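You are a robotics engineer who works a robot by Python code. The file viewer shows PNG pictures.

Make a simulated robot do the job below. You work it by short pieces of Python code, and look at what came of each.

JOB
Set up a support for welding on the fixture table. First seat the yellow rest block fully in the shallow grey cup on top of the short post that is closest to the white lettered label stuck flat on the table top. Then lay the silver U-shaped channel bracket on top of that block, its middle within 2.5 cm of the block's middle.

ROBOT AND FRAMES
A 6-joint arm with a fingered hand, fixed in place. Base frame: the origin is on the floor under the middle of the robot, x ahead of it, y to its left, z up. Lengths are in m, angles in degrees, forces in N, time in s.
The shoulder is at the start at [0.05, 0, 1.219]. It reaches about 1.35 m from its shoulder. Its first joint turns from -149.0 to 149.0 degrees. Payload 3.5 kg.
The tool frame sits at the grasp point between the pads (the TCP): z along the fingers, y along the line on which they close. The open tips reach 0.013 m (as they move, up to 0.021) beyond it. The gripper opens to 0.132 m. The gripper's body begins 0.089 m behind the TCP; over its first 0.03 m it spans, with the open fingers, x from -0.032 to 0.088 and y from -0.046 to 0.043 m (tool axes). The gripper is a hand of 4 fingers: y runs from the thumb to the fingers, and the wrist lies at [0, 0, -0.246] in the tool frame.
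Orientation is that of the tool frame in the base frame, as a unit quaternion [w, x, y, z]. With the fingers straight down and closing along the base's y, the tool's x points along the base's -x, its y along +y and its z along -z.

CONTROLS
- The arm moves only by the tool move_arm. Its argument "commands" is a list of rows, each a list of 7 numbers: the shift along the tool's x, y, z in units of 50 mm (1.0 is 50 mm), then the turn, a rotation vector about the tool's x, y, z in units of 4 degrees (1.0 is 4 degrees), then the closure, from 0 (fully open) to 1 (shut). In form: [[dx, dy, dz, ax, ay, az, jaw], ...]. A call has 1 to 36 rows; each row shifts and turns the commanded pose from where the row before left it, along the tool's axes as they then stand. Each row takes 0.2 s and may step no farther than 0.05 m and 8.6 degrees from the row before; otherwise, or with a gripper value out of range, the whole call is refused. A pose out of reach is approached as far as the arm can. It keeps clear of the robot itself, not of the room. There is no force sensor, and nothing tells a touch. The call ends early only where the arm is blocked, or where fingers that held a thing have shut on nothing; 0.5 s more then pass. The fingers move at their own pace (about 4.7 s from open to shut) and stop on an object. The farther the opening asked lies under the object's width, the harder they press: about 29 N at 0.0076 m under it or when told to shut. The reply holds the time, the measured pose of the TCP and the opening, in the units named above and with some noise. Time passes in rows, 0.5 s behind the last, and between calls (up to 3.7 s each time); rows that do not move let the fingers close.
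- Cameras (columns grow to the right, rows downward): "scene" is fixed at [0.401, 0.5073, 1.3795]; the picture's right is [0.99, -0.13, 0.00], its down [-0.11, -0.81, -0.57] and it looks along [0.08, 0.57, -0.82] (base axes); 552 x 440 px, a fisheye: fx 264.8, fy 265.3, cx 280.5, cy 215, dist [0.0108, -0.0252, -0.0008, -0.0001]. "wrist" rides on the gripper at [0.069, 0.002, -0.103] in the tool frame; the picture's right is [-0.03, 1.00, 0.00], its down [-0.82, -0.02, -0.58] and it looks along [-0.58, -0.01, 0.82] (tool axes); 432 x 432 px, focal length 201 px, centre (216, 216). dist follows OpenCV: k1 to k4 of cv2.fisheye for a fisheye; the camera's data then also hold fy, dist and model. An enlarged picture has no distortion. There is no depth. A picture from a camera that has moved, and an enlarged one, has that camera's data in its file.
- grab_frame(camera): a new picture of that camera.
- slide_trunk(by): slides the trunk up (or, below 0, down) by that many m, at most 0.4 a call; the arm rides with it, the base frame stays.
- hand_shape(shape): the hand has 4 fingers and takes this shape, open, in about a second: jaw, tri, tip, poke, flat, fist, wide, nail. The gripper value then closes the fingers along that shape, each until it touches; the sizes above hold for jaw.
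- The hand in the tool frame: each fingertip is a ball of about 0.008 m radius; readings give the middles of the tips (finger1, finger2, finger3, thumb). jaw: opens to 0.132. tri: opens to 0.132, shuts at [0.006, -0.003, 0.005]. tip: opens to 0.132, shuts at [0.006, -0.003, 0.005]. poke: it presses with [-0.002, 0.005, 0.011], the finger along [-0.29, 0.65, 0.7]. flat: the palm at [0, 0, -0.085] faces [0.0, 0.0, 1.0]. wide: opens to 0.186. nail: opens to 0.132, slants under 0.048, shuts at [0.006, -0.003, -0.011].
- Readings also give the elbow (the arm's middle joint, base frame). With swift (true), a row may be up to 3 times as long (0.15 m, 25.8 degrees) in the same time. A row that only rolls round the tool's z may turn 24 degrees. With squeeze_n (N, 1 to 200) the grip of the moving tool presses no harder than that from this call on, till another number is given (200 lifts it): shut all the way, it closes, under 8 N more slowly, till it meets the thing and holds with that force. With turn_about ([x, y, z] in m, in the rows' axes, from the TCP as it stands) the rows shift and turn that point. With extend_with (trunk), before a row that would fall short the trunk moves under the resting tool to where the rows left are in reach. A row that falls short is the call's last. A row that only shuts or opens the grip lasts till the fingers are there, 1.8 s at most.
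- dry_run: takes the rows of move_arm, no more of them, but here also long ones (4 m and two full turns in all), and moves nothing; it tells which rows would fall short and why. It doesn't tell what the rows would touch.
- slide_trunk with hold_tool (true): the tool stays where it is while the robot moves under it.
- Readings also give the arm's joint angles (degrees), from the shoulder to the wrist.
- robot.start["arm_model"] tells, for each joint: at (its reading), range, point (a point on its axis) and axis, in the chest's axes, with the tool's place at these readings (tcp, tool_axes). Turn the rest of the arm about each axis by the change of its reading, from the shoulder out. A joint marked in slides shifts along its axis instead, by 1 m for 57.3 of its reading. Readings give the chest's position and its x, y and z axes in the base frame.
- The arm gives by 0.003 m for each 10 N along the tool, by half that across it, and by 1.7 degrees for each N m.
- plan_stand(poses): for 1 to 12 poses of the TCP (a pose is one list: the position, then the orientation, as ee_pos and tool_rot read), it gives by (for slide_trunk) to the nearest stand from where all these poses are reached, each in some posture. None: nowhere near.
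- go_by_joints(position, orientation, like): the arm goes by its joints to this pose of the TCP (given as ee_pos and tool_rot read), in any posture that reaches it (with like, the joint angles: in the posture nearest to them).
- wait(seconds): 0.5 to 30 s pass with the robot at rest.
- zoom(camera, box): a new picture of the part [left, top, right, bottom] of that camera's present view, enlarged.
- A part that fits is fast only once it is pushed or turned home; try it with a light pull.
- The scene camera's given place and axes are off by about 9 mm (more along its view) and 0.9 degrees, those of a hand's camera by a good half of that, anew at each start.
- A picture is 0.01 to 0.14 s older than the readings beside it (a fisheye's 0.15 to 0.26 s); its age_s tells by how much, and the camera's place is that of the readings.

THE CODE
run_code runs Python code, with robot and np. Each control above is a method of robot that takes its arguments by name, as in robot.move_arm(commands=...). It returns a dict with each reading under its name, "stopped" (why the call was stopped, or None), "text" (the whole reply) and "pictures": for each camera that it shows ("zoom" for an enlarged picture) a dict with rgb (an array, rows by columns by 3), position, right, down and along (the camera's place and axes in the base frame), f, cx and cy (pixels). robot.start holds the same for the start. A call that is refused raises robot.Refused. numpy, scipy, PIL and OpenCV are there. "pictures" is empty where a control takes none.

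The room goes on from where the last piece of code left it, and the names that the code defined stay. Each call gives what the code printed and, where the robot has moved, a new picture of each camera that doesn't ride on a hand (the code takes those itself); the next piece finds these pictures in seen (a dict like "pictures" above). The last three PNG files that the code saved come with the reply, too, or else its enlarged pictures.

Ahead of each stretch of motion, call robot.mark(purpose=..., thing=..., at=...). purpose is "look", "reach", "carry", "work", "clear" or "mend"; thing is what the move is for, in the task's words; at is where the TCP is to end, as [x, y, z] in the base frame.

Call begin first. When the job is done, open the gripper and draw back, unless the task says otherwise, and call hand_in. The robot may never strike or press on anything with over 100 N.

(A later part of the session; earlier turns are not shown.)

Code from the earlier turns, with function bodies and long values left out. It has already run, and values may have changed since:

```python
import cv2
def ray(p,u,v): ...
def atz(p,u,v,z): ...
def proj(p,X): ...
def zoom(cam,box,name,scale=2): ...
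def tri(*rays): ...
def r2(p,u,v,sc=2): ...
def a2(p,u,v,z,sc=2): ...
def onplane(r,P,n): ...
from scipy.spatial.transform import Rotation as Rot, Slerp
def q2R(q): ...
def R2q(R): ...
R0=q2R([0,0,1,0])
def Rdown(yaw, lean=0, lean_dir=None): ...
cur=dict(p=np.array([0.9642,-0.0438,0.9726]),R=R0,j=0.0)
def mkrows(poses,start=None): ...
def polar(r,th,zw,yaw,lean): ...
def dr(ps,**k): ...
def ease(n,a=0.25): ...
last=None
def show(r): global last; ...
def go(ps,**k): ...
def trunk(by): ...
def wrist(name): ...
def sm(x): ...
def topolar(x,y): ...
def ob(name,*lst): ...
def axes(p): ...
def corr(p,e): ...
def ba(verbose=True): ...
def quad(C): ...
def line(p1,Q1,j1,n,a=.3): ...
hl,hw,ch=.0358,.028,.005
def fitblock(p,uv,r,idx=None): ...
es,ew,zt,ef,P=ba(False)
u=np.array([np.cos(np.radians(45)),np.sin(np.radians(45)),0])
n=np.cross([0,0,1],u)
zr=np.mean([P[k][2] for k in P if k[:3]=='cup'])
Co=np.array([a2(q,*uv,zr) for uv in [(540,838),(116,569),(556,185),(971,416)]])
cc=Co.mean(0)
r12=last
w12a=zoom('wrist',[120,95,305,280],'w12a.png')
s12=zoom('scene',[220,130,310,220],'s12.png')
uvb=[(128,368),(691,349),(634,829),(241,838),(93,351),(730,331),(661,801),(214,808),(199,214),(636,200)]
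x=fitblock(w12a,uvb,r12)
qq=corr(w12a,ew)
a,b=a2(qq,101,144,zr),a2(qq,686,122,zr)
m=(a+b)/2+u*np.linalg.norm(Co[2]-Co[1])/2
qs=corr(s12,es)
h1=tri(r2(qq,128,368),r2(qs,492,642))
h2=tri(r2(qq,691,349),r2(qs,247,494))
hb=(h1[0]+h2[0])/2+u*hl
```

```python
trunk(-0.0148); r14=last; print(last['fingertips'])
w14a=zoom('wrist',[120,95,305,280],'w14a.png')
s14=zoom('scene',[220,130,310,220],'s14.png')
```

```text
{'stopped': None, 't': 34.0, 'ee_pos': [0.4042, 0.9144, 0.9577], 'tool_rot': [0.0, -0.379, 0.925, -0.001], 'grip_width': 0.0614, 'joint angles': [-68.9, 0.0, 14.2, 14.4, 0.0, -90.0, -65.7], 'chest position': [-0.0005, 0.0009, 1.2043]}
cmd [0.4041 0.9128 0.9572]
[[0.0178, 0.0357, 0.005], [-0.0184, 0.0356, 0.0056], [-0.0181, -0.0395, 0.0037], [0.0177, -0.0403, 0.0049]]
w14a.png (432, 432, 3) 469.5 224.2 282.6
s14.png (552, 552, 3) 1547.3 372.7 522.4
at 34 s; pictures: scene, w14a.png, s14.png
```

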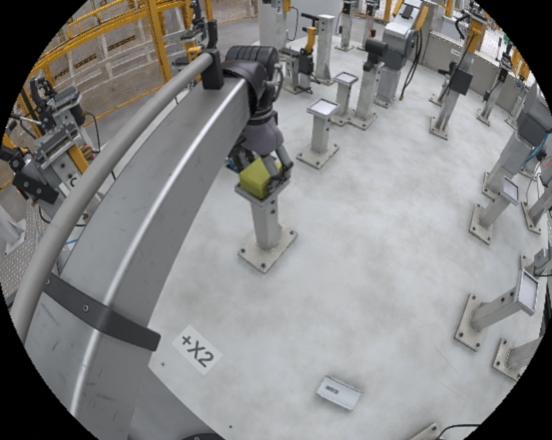

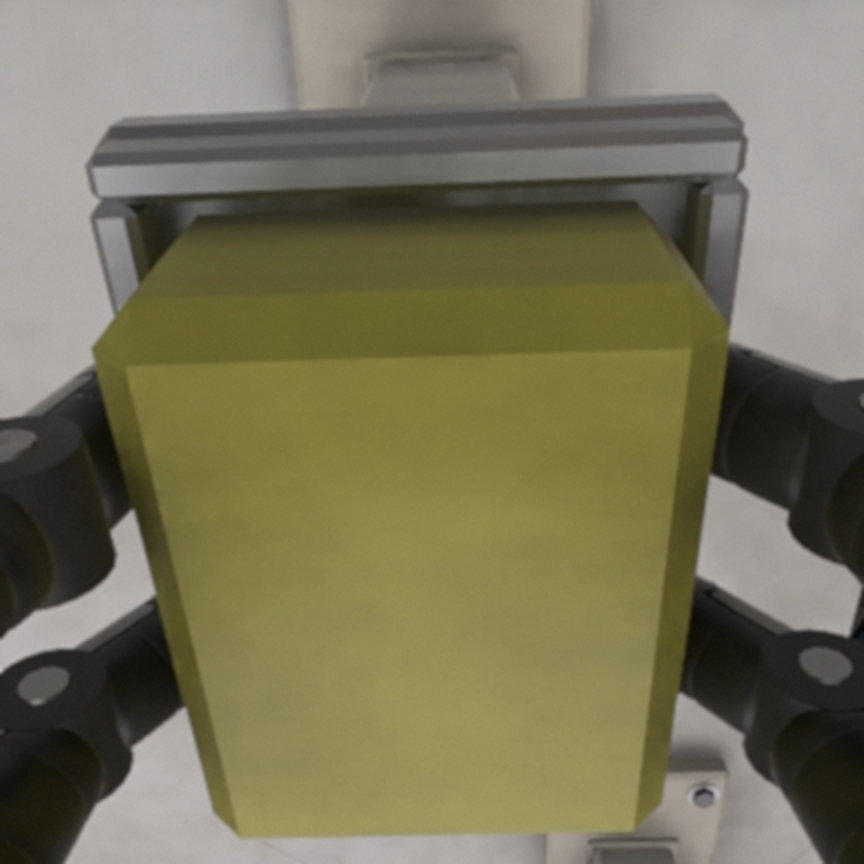

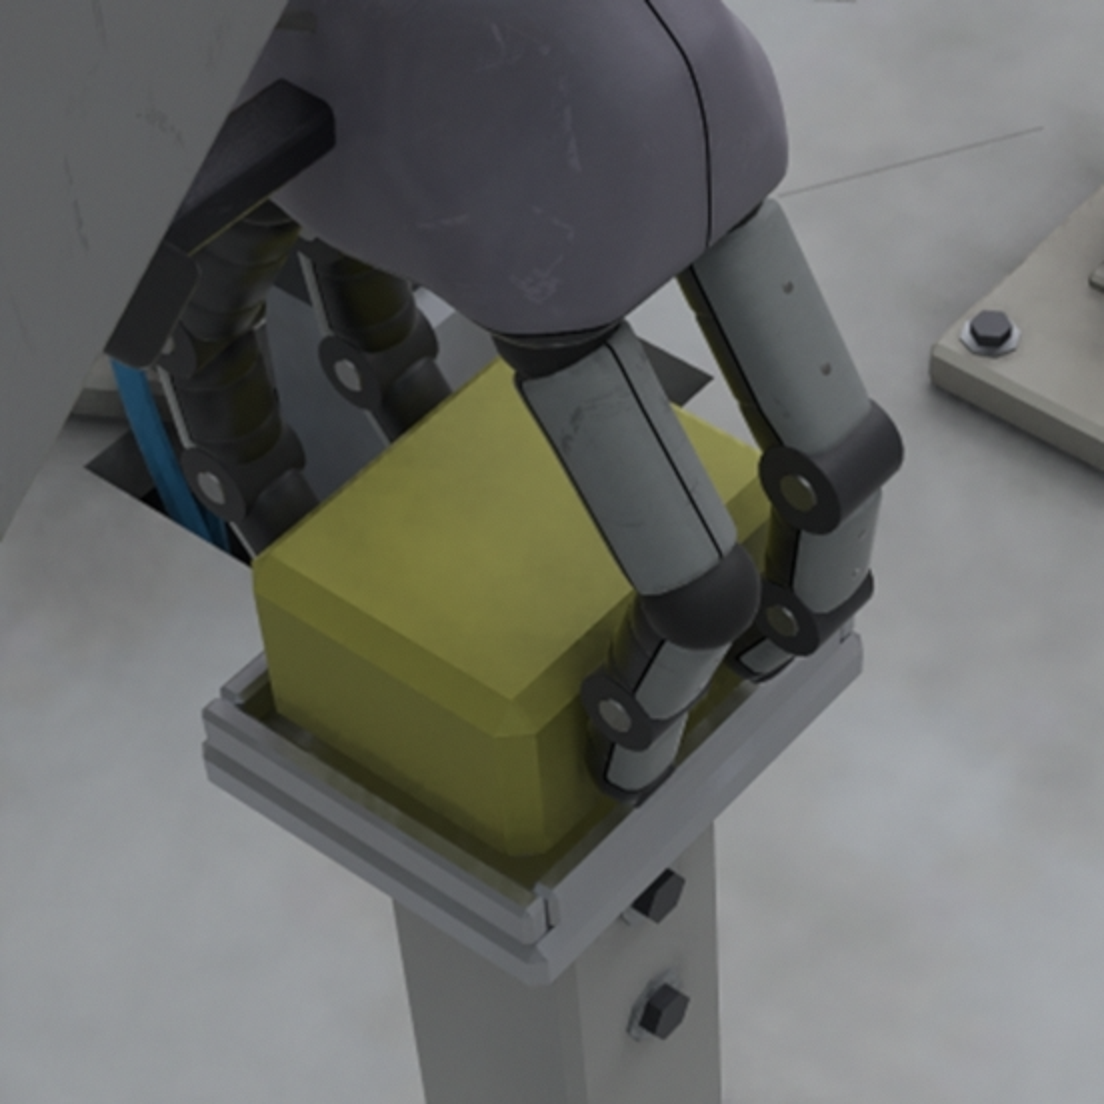

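```python
robot.mark(purpose='clear',thing='yellow rest block',at=[0.404,0.913,1.008])
go([(cur['p'],cur['R'],0.3)]); print(last['fingertips']); r15=last
w15a=zoom('wrist',[120,95,305,280],'w15a.png')
if last['grip_width']>0.08:
    trunk(0.051); r16=last
    W16=wrist('w16.png'); w16a=zoom('wrist',[120,85,305,270],'w16a.png')
s16=zoom('scene',[220,130,310,220],'s16.png')
```

```text
max step 0.0 0.0
{'stopped': None, 't': 35.6, 'ee_pos': [0.4042, 0.9142, 0.9572], 'tool_rot': [0.0, -0.379, 0.925, -0.001], 'grip_width': 0.0916, 'joint angles': [-68.9, 0.0, 14.2, 14.4, 0.0, -90.0, -65.7], 'chest position': [0.0001, -0.0003, 1.2041]}
cmd [0.4041 0.9128 0.9572]
[[0.0182, 0.0553, 0.0065], [-0.0181, 0.0535, 0.0049], [-0.0185, -0.0539, 0.0057], [0.0183, -0.0533, 0.005]]
w15a.png (432, 432, 3) 469.5 224.2 282.6
{'stopped': None, 't': 36.9, 'ee_pos': [0.4024, 0.9124, 1.0073], 'tool_rot': [0.0, -0.379, 0.925, -0.001], 'grip_width': 0.0916, 'joint angles': [-68.9, 0.0, 14.2, 14.3, 0.0, -90.0, -65.7], 'chest position': [0.0005, 0.0003, 1.255]}
cmd [0.4041 0.9128 1.0082]
w16a.png (432, 432, 3) 469.5 224.2 305.9
s16.png (552, 552, 3) 1547.3 372.7 522.4
at 37 s; pictures: scene, w16.png, w16a.png, s16.png
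```

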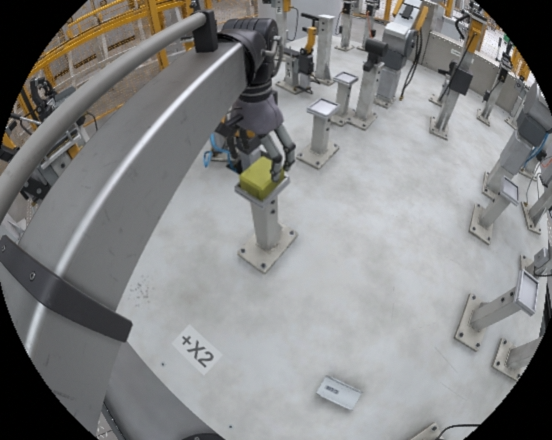

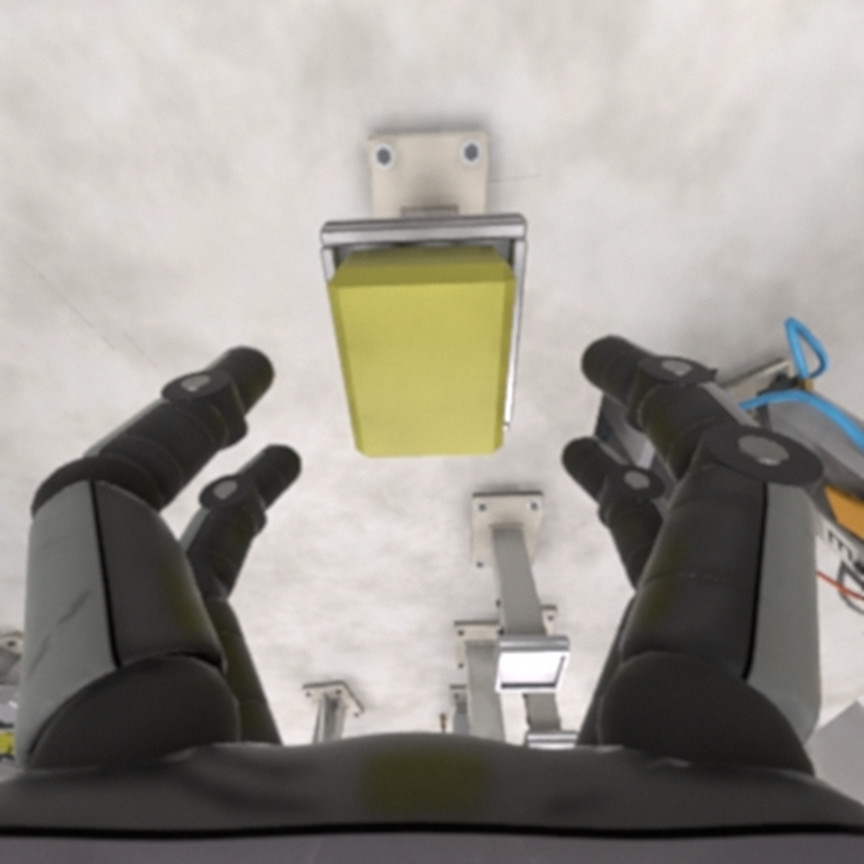

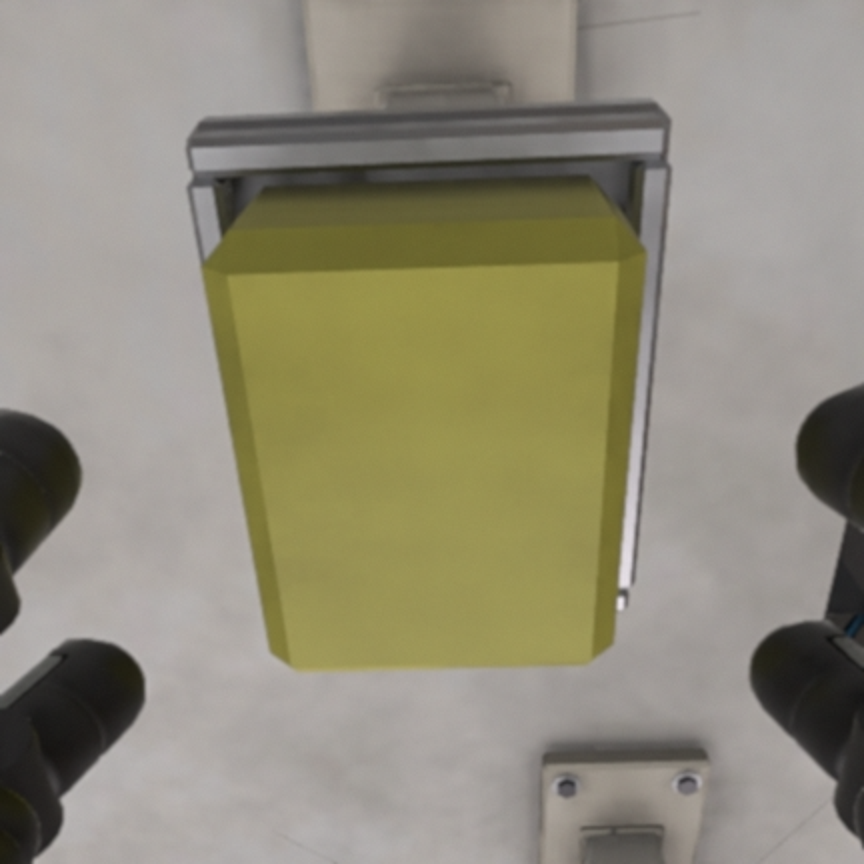

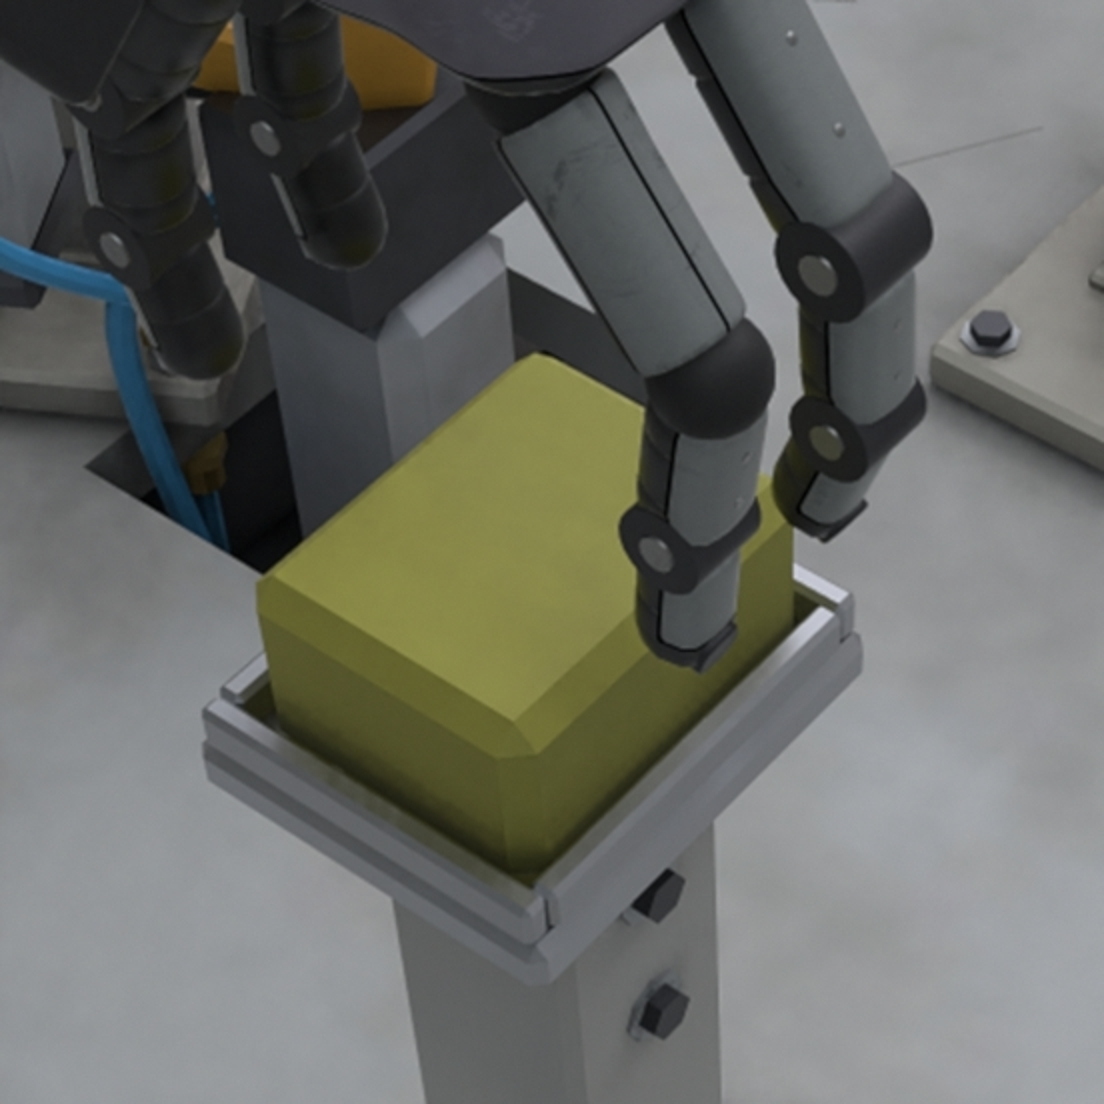

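```python
xb=fitblock(w16a,[(228,277),(618,260),(589,663),(295,671),(203,266),(646,251),(613,646),(270,652),(265,187),(589,176)],r16)
qq=corr(w16a,ew);a,b=a2(qq,191,148,zr),a2(qq,664,129,zr);m=(a+b)/2+u*np.linalg.norm(Co[2]-Co[1])/2;print(np.linalg.norm(a-b),'offset',(xb[:3]-m)@u,(xb[:3]-m)@n,(xb[:3]-m))
K=np.array([P['kt%d'%i] for i in (1,2,3,4)]);kc=K.mean(0);d=K[2]+K[3]-K[0]-K[1];ky=np.degrees(np.arctan2(d[1],d[0]));print(kc,ky,np.linalg.norm(K[0]-K[1]))
assert abs(xb[2]-zr-0.031)<0.003 and np.abs(np.degrees(xb[3:5])).max()<1.5
robot.mark(purpose='reach',thing='silver U-shaped channel bracket',at=[float(kc[0]),float(kc[1]),0.669])
go(line(kc,Rdown(ky),0.33,17))
trunk(0.725-cur['p'][2]); r17=last
W17=wrist('w17.png'); w17a=zoom('wrist',[130,90,300,260],'w17a.png')
s17=zoom('scene',[220,130,310,220],'s17.png')
```

```text
top centre [0.404  0.9122 0.9743] rel [ 0.0016 -0.0002 -0.033 ] rpy [ 0.1985 -0.5726 44.8798] hand yaw 44.56070183937877 res [-0.2 -2.1 -0.1  1.6  2.9 -2.  -3.5 -2.8 -2.   1.   1.2  0.7  2.2 -1.6
 -0.7  0.8 -0.4  2.3  0.8  1.5]
0.07689101396065101 offset 0.0002775399596764847 -0.0005176852304710058 [ 0.0006 -0.0002  0.0309]
[0.5329 0.4477 0.6767] -38.65403357373463 0.054028219543312994
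max step 0.040545818556544835 7.003386675882162
{'stopped': None, 't': 38.6, 'ee_pos': [0.4441, 0.7586, 1.0077], 'tool_rot': [-0.001, -0.149, 0.989, -0.001], 'grip_width': 0.0917, 'joint angles': [-62.5, 0.0, 10.7, 10.8, 0.0, -90.2, -44.6], 'chest position': [0.0004, 0.0005, 1.255]}
cmd [0.5329 0.4477 1.0082]
{'stopped': None, 't': 42.2, 'ee_pos': [0.4455, 0.7563, 0.723], 'tool_rot': [-0.001, -0.15, 0.989, -0.002], 'grip_width': 0.0916, 'joint angles': [-62.5, 0.0, 10.7, 10.8, -0.1, -90.2, -44.7], 'chest position': [0.0012, 0.0001, 0.9706]}
cmd [0.5329 0.4477 0.725 ]
w17a.png (432, 432, 3) 510.9 218.5 320.2
s17.png (552, 552, 3) 1547.3 372.7 522.4
at 42 s; pictures: scene, w17.png, w17a.png, s17.png
```

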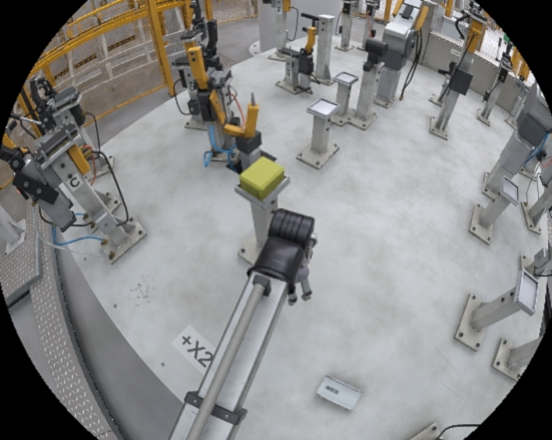

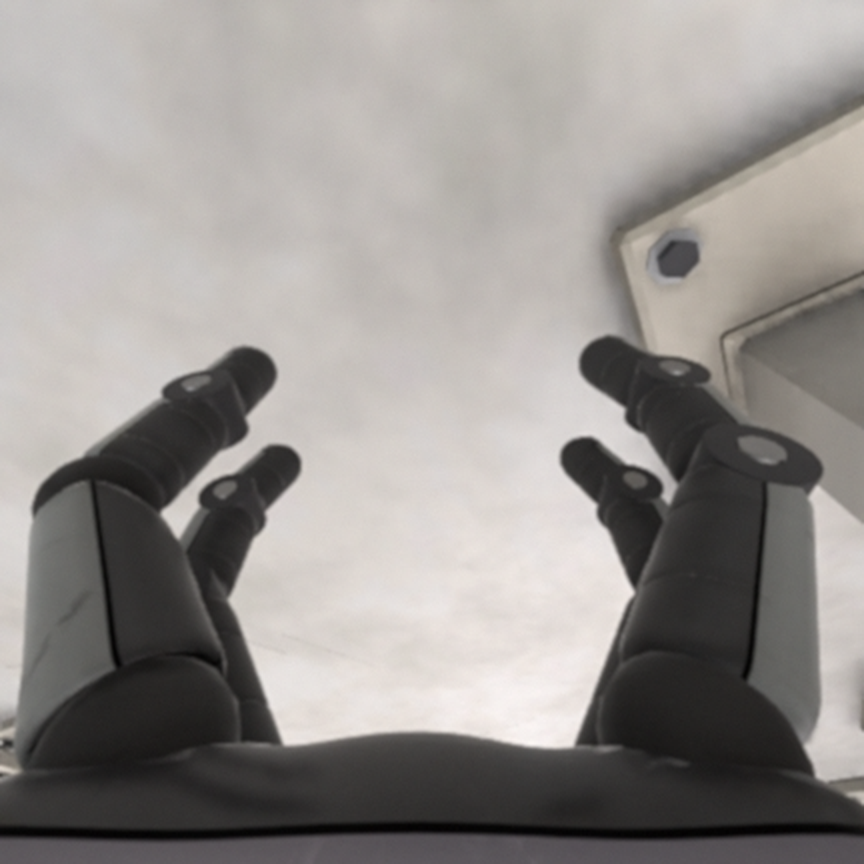

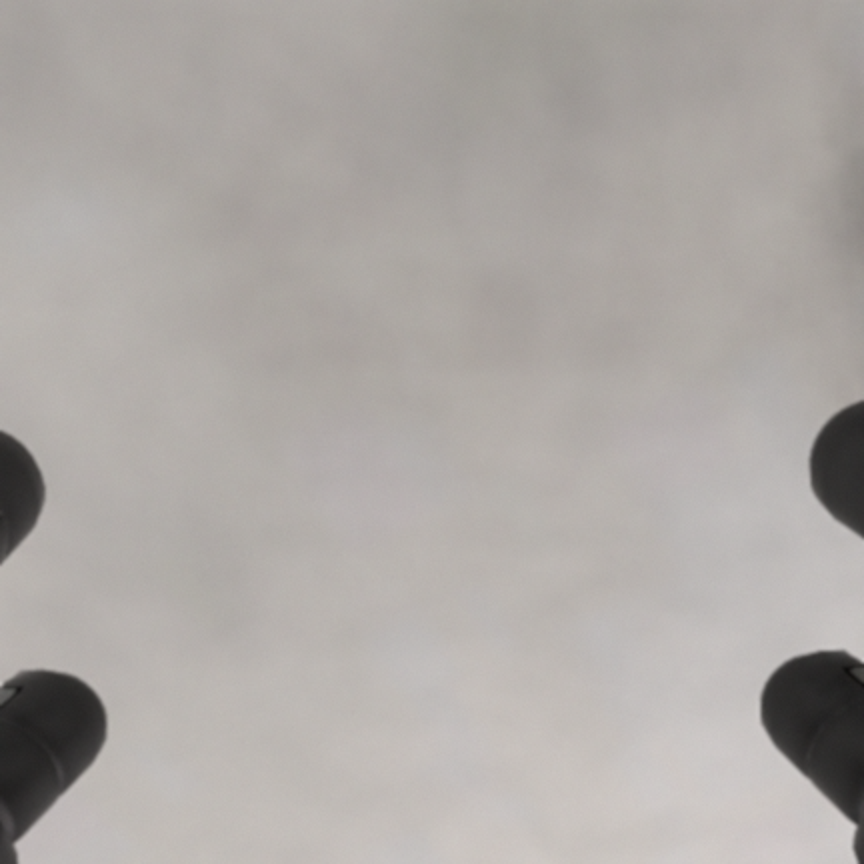

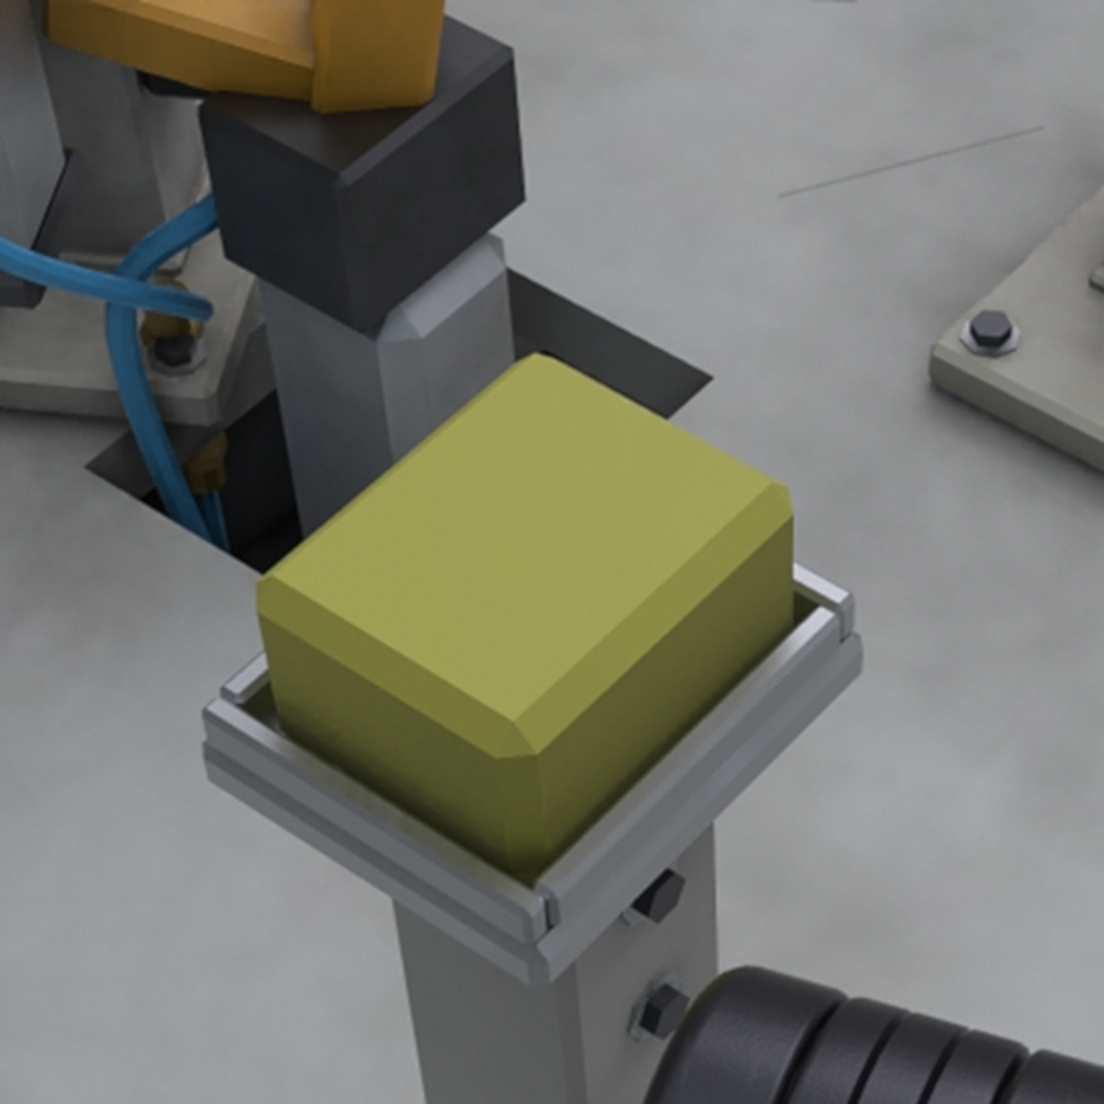

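```python
print(r17['text'])
for dz in [0,.002,-.002,.004,-.004,.01,-.01]:
    print(dz,robot.dry_run(commands=[[0,0,dz/.05,0,0,0,.33]])['text'])
```

```text
t: 42.2
ee_pos: [0.4455, 0.7563, 0.723]
tool_rot: [-0.001, -0.15, 0.989, -0.002]
grip_width: 0.0916
shape: jaw
fingertips: [[0.0178, 0.0534, 0.0048], [-0.0181, 0.0535, 0.0049], [-0.0185, -0.0539, 0.0057], [0.0183, -0.0533, 0.005]]
joint angles: [-62.5, 0.0, 10.7, 10.8, -0.1, -90.2, -44.7]
elbow: [0.3972, 0.6714, 0.9703]
trunk travel left (down, up): [-0.636, 0.334]
chest position: [0.0012, 0.0001, 0.9706]
chest axes: [[1.0, 0.0, 0.0], [0.0, 1.0, -0.0001], [0.0, 0.0001, 1.0]]
0 every row is in reach
fingertips at the last pose, as now bent (base frame): [[0.411, 0.804, 0.72], [0.446, 0.815, 0.72], [0.477, 0.712, 0.72], [0.443, 0.701, 0.72]]
0.002 every row is in reach
fingertips at the last pose, as now bent (base frame): [[0.411, 0.804, 0.718], [0.446, 0.815, 0.718], [0.477, 0.712, 0.718], [0.443, 0.701, 0.718]]
-0.002 every row is in reach
fingertips at the last pose, as now bent (base frame): [[0.411, 0.804, 0.722], [0.446, 0.815, 0.722], [0.477, 0.712, 0.722], [0.443, 0.701, 0.722]]
0.004 would fall short: row 1 (row 1: the arm can't take that pose from this posture; short by 0.004 m and 0.0 degrees; no clear posture reaches the last pose from here; with extend_with the robot looks for a place from which the rows are in reach)
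fingertips at the last pose, as now bent (base frame): [[0.411, 0.804, 0.716], [0.446, 0.815, 0.716], [0.477, 0.712, 0.716], [0.443, 0.701, 0.716]]
-0.004 would fall short: row 1 (row 1: the arm can't take that pose from this posture; short by 0.004 m and 0.0 degrees; no clear posture reaches the last pose from here; with extend_with the robot looks for a place from which the rows are in reach)
fingertips at the last pose, as now bent (base frame): [[0.411, 0.804, 0.724], [0.446, 0.815, 0.724], [0.477, 0.712, 0.724], [0.443, 0.701, 0.724]]
0.01 would fall short: row 1 (row 1: the arm can't take that pose from this posture; short by 0.01 m and 0.0 degrees; no clear posture reaches the last pose from here; with extend_with the robot looks for a place from which the rows are in reach)
fingertips at the last pose, as now bent (base frame): [[0.411, 0.804, 0.71], [0.446, 0.815, 0.71], [0.477, 0.712, 0.71], [0.443, 0.701, 0.71]]
-0.01 would fall short: row 1 (row 1: the arm can't take that pose from this posture; short by 0.01 m and 0.0 degrees; no clear posture reaches the last pose from here; it does with the tool turned by [-14.0, -4.0, 0.0] degrees about the base axes; with extend_with the robot looks for a place from which the rows are in reach)
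fingertips at the last pose, as now bent (base frame): [[0.411, 0.804, 0.73], [0.446, 0.815, 0.73], [0.477, 0.712, 0.73], [0.443, 0.701, 0.73]]
at 42 s; pictures: scene
```

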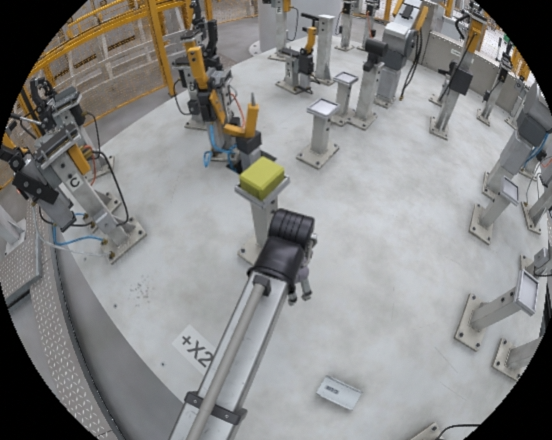

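```python
import ast
def tipsat(d):
    t=robot.dry_run(commands=[[*(np.array(d)/.05).tolist(),0,0,0,cur['j']]])['text']; return np.array(ast.literal_eval(t.split('(base frame): ')[1].split('\n')[0])).mean(0)
def sync():
    X=(tipsat([3,0,0])-tipsat([-3,0,0]))/6; Y=(tipsat([0,3,0])-tipsat([0,-3,0]))/6
    Q=Rot.from_matrix(np.stack([X,Y,np.cross(X,Y)],1)); p=tipsat([0,0,0])-Q.apply(np.mean(last['fingertips'],0))
    lim=[]
    for sg in (1,-1):
        lo,hi=0,.008
        for _ in range(6):
            mid=(lo+hi)/2
            if robot.dry_run(commands=[[0,0,sg*mid/.05,0,0,0,cur['j']]])['text'].startswith('every'): lo=mid
            else: hi=mid
        lim.append(lo)
    print('cmd',p,'rpy',(Q*R0.inv()).as_euler('xyz',degrees=True),'z slack down/up',lim)
    cur.update(p=p,R=Q); return lim
lim=sync()
sg=zoom('scene',[225,170,345,310],'sg.png')
```

```text
Traceback (most recent call last):
  File "code38", line 18, in <module>
    lim=sync()
  File "code38", line 6, in sync
    X=(tipsat([3,0,0])-tipsat([-3,0,0]))/6; Y=(tipsat([0,3,0])-tipsat([0,-3,0]))/6
       ~~~~~~^^^^^^^^^
  File "code38", line 4, in tipsat
    t=robot.dry_run(commands=[[*(np.array(d)/.05).tolist(),0,0,0,cur['j']]])['text']; return np.array(ast.literal_eval(t.split('(base frame): ')[1].split('\n')[0])).mean(0)
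      ~~~~~~~~~~~~~^^^^^^^^^^^^^^^^^^^^^^^^^^^^^^^^^^^^^^^^^^^^^^^^^^^^^^^^^
Refused: 60.0 is not a number from -30 to 30
at 42 s; pictures: none, as the robot has not moved
```

```python
def tipsat(d):
    t=robot.dry_run(commands=[[*(np.array(d)/.1).round(6).tolist(),0,0,0,cur['j']]]*2)['text']; return np.array(ast.literal_eval(t.split('(base frame): ')[1].split('\n')[0])).mean(0)
lim=sync()
sg=zoom('scene',[225,170,345,310],'sg.png')
```

```text
cmd [0.4441 0.758  0.7251] rpy [-0.0573  0.0191 17.0797] z slack down/up [0.003125, 0.00275]
sg.png (552, 552, 3) 991.6 257.4 173.2
at 42 s; pictures: scene, sg.png
```

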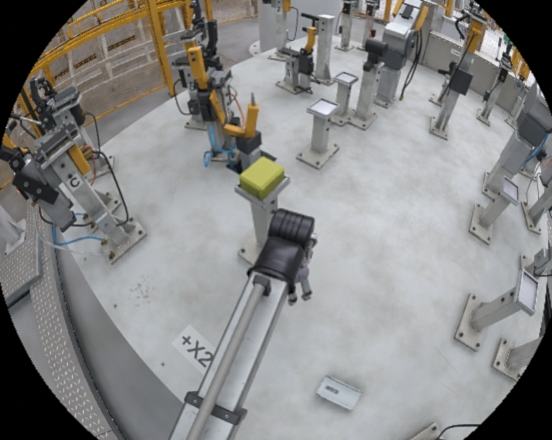

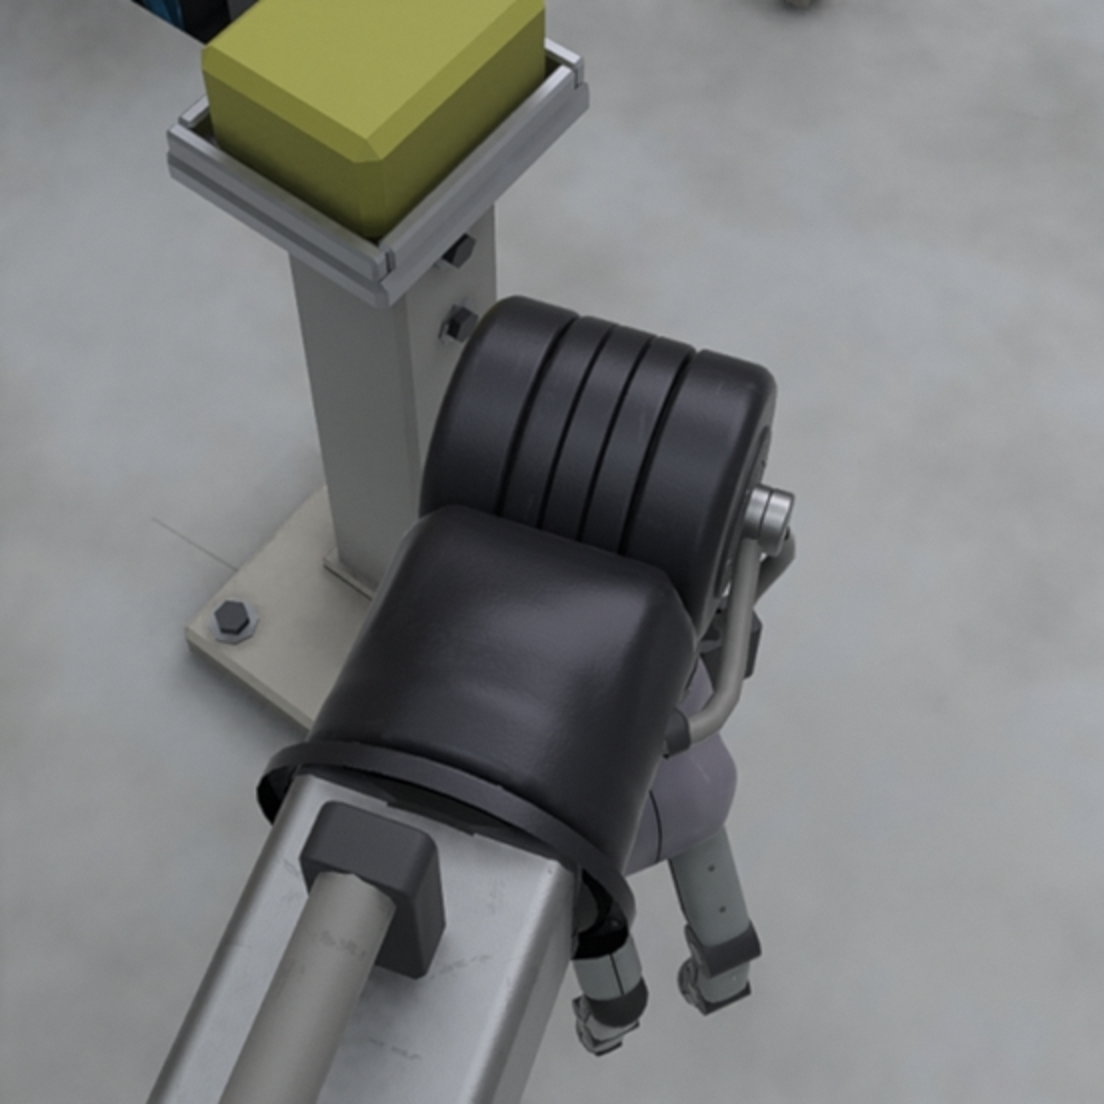

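```python
_go=go
def go(ps,**k):
    r=_go(ps,**k)
    if r is None: raise RuntimeError('dry run short')
    if r['stopped'] or np.linalg.norm(np.array(r['ee_pos'])-cur['p'])>0.007:
        print(r['text']); raise RuntimeError('did not arrive')
    return r
robot.mark(purpose='reach',thing='silver U-shaped channel bracket',at=[float(kc[0]),float(kc[1]),0.668])
go(line(kc,Rdown(ky),0.33,14)); r18=last
W18=wrist('w18.png'); w18a=zoom('wrist',[130,90,300,260],'w18a.png')
```

```text
max step 0.03290292647641455 5.681600976356838
{'stopped': None, 't': 45.5, 'ee_pos': [0.5333, 0.4467, 0.7244], 'tool_rot': [0.002, 0.33, 0.944, -0.001], 'grip_width': 0.0856, 'joint angles': [-42.9, 0.0, 5.1, 5.2, -0.3, -90.0, -8.6], 'chest position': [0.0012, 0.0001, 0.9709]}
cmd [0.5329 0.4477 0.7251]
w18a.png (432, 432, 3) 510.9 218.5 320.2
at 45 s; pictures: scene, w18.png, w18a.png
```

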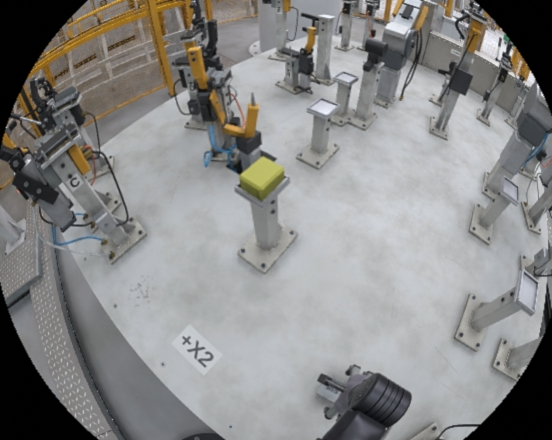

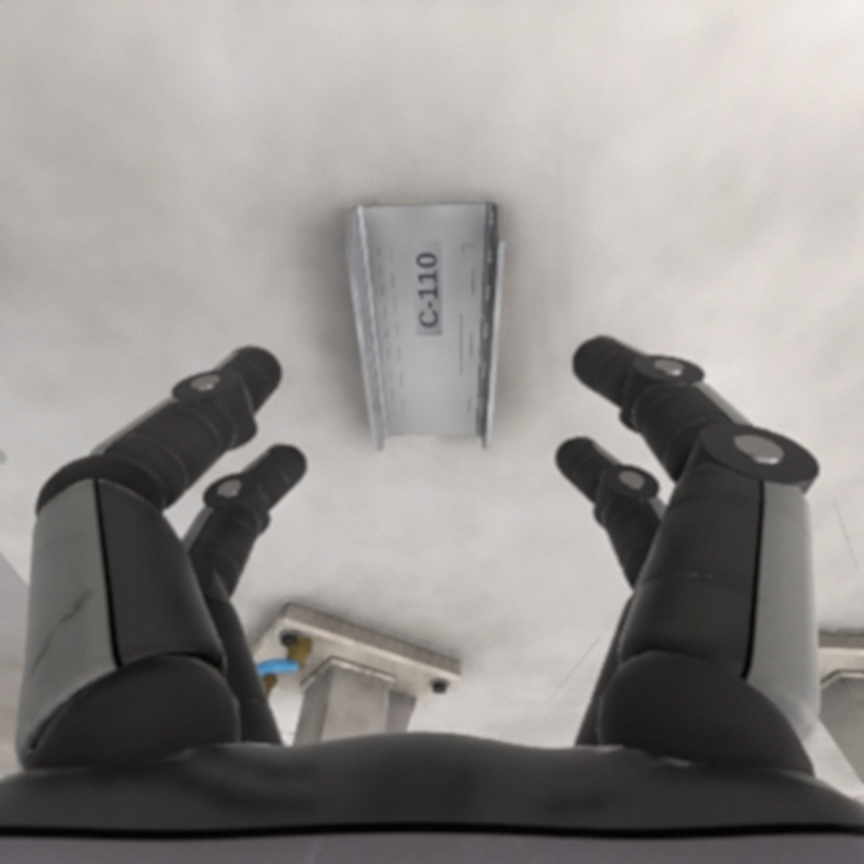

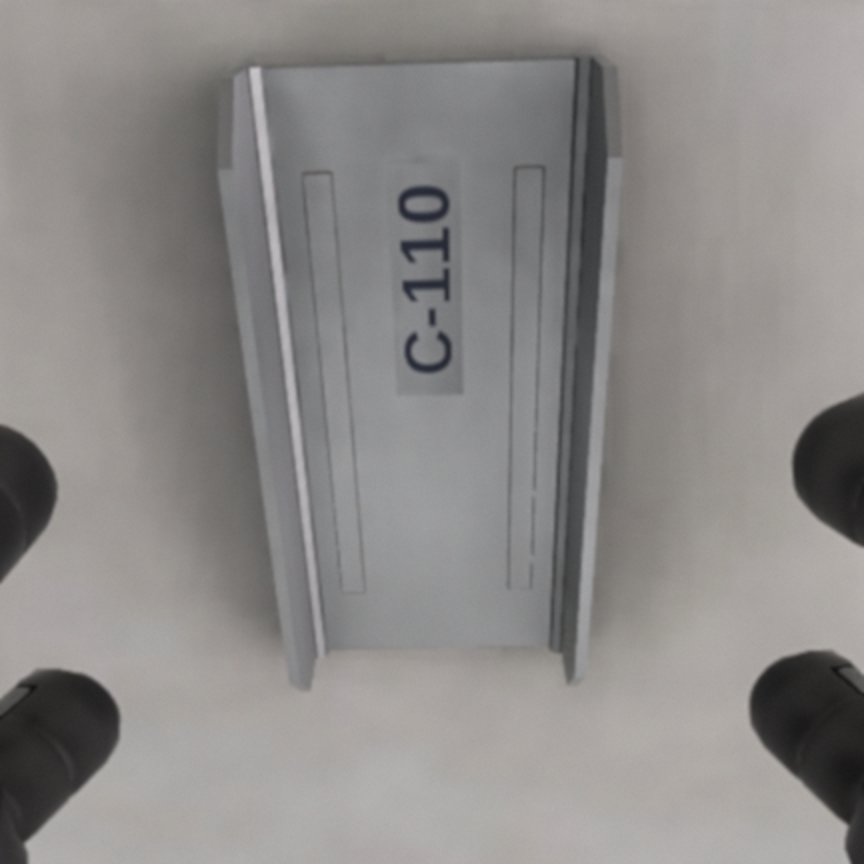

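```python
qq=corr(w18a,ew)
Kq=np.array([a2(qq,*uv,.653) for uv in [(303,173),(545,166),(531,589),(343,594)]]);quad(Kq)
print(Kq.mean(0)-np.array(r18['ee_pos']))
assert np.linalg.norm((Kq.mean(0)-np.array(r18['ee_pos']))[:2])<0.004
trunk(0.668-0.7248)
go([(cur['p'],cur['R'],1.0)]*2,squeeze_n=11); print(last['fingertips']); r19=last
W19=wrist('w19.png'); w19a=zoom('wrist',[110,85,320,295],'w19a.png')
```

```text
[0.5363 0.4474 0.653 ] [(0.0388, 51.5), (0.08, -38.7), (0.0386, -128.3), (0.0801, 141.5)]
[ 0.003   0.0007 -0.0714]
{'stopped': None, 't': 46.7, 'ee_pos': [0.5334, 0.4474, 0.6693], 'tool_rot': [0.002, 0.33, 0.944, 0.0], 'grip_width': 0.0856, 'joint angles': [-42.8, 0.0, 5.1, 5.2, -0.3, -90.0, -8.7], 'chest position': [0.0002, -0.0003, 0.9144]}
cmd [0.5329 0.4477 0.6683]
max step 0.0 0.0
{'stopped': None, 't': 49.0, 'ee_pos': [0.5334, 0.4474, 0.6692], 'tool_rot': [0.002, 0.33, 0.944, 0.0], 'grip_width': 0.0514, 'joint angles': [-42.8, 0.0, 5.1, 5.2, -0.2, -90.0, -8.7], 'chest position': [0.0003, -0.0002, 0.9144]}
cmd [0.5329 0.4477 0.6683]
[[0.0183, 0.0341, 0.0044], [-0.0178, 0.0328, 0.0049], [-0.0176, -0.0332, 0.005], [0.0174, -0.0333, 0.0046]]
w19a.png (432, 432, 3) 413.6 218.1 269.5
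at 49 s; pictures: scene, w19.png, w19a.png
```

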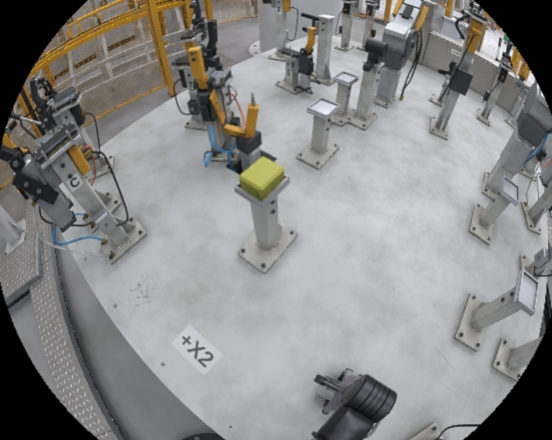

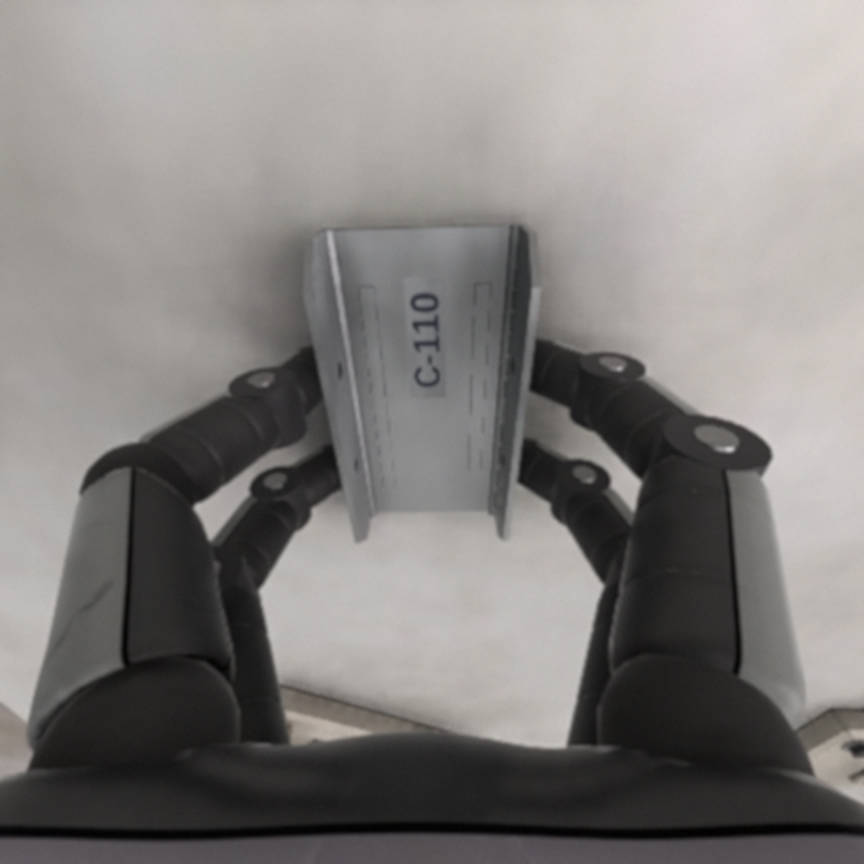

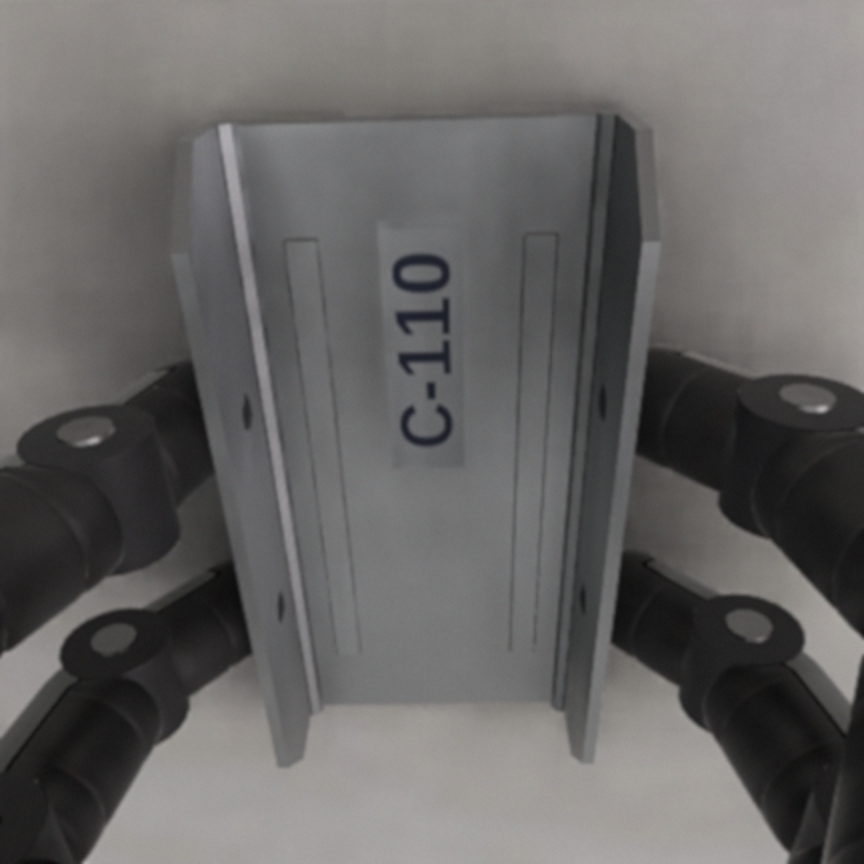

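```python
def shift(a,b,box):
    l,t,r,bt=box; g=lambda p:cv2.GaussianBlur(cv2.cvtColor(p['rgb'],cv2.COLOR_RGB2GRAY).astype(np.float32),(0,0),1)
    m=cv2.matchTemplate(g(b),g(a)[t:bt,l:r],cv2.TM_CCOEFF_NORMED); _,v,_,loc=cv2.minMaxLoc(m); return loc[0]-l,loc[1]-t,round(v,2)
qq=corr(w19a,ew)
Kq=np.array([a2(qq,*uv,.653) for uv in [(284,240),(559,233),(534,651),(337,655)]]);quad(Kq)
koff=cur['R'].inv().apply(Kq.mean(0)-np.array(r19['ee_pos']));print(koff)
robot.mark(purpose='carry',thing='silver U-shaped channel bracket',at=[0.403,0.912,0.992])
trunk(0.008)
w20a=zoom('wrist',[110,85,320,295],'w20a.png'); sh=shift(w19a,w20a,(190,120,235,230));print(sh)
if max(abs(sh[0]),abs(sh[1]))<=1 and last['grip_width']>0.048:
    trunk(0.336); r21=last; print(last['fingertips'])
    w21a=zoom('wrist',[110,85,320,295],'w21a.png'); print(shift(w19a,w21a,(190,120,235,230)))
```

```text
[0.5362 0.4479 0.653 ] [(0.0391, 51.3), (0.0801, -38.7), (0.039, -128.6), (0.0801, 141.4)]
[-0.0019  0.0021  0.0162]
{'stopped': None, 't': 49.8, 'ee_pos': [0.5337, 0.4472, 0.6766], 'tool_rot': [0.003, 0.329, 0.944, 0.0], 'grip_width': 0.0514, 'joint angles': [-42.9, 0.0, 5.1, 5.2, -0.3, -90.0, -8.7], 'chest position': [0.0, -0.0013, 0.9227]}
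cmd [0.5329 0.4477 0.6763]
w20a.png (432, 432, 3) 413.6 218.1 269.5
(0, 0, 1.0)
{'stopped': None, 't': 53.9, 'ee_pos': [0.5348, 0.4478, 1.0141], 'tool_rot': [0.003, 0.329, 0.944, -0.001], 'grip_width': 0.0514, 'joint angles': [-42.9, 0.0, 5.1, 5.2, -0.3, -90.0, -8.7], 'chest position': [0.0006, -0.0005, 1.2579]}
cmd [0.5329 0.4477 1.0123]
[[0.0183, 0.0341, 0.0044], [-0.0178, 0.0328, 0.0049], [-0.0186, -0.0342, 0.0048], [0.0174, -0.0333, 0.0046]]
w21a.png (432, 432, 3) 413.6 218.1 269.5
(0, 0, 0.99)
at 54 s; pictures: scene, w20a.png, w21a.png
```

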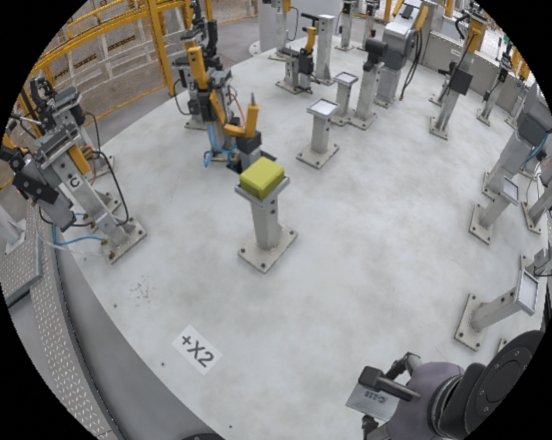

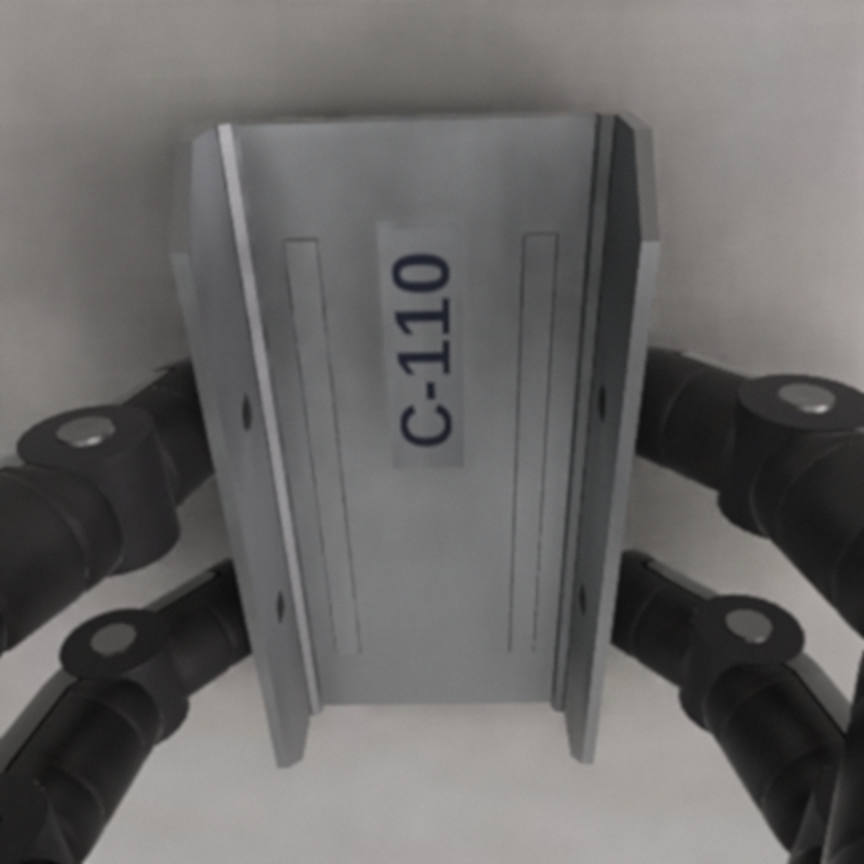

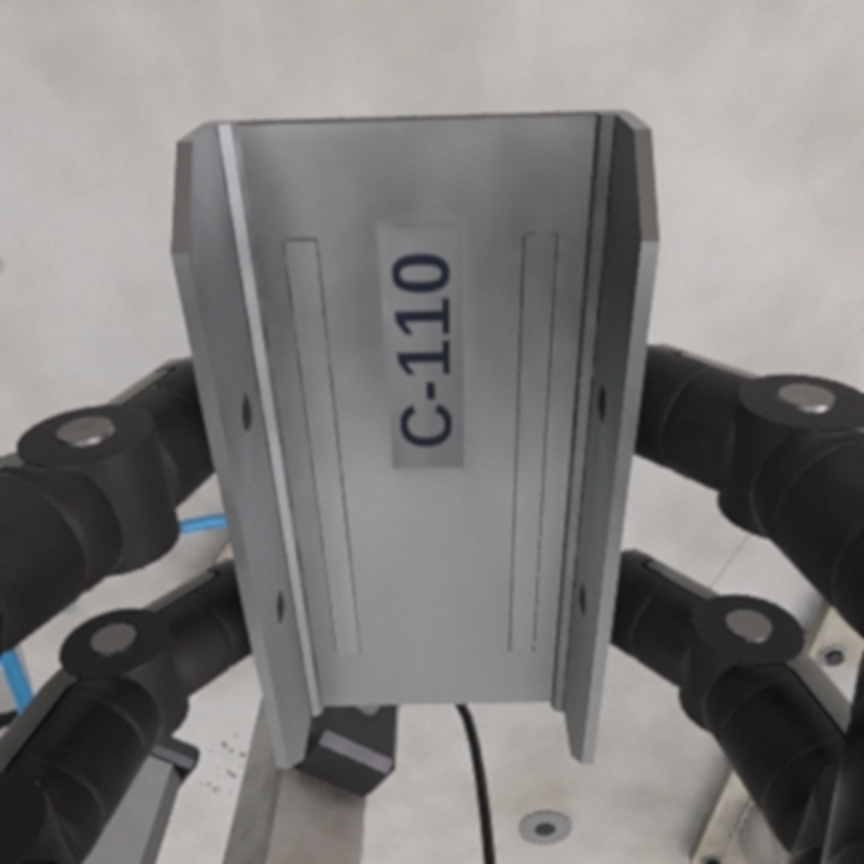

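```python
lim=sync()
Qt=Rdown(44.9); tgt=np.array([0.4035,0.9123,0])-Qt.apply([-0.001,0.001,0])
ps=line(tgt,Qt,1.0,20); dz=-(lim[0]-lim[1])/2
ps=[(p+[0,0,dz*min(1,(i+1)/3)],Q,j) for i,(p,Q,j) in enumerate(ps)]
go(ps); r22=last
W22=wrist('w22.png'); w22a=zoom('wrist',[110,85,320,295],'w22a.png'); print(shift(w19a,w22a,(190,120,235,230)))
s22=zoom('scene',[215,120,315,220],'s22.png')
```

```text
cmd [0.5335 0.4477 1.0117] rpy [  0.0191   0.     -38.6404] z slack down/up [0.003125, 0.00275]
max step 0.034360551975903625 5.967173003788168
{'stopped': None, 't': 58.5, 'ee_pos': [0.4033, 0.9107, 1.0124], 'tool_rot': [0.001, -0.38, 0.925, -0.001], 'grip_width': 0.0514, 'joint angles': [-68.8, 0.0, 14.2, 14.3, -0.2, -90.0, -65.9], 'chest position': [0.0006, -0.0003, 1.2579]}
cmd [0.4035 0.9109 1.0115]
w22a.png (432, 432, 3) 413.6 218.1 269.5
(0, 0, 0.88)
s22.png (552, 552, 3) 1375.4 363.3 525.6
at 58 s; pictures: scene, w22.png, w22a.png, s22.png
```

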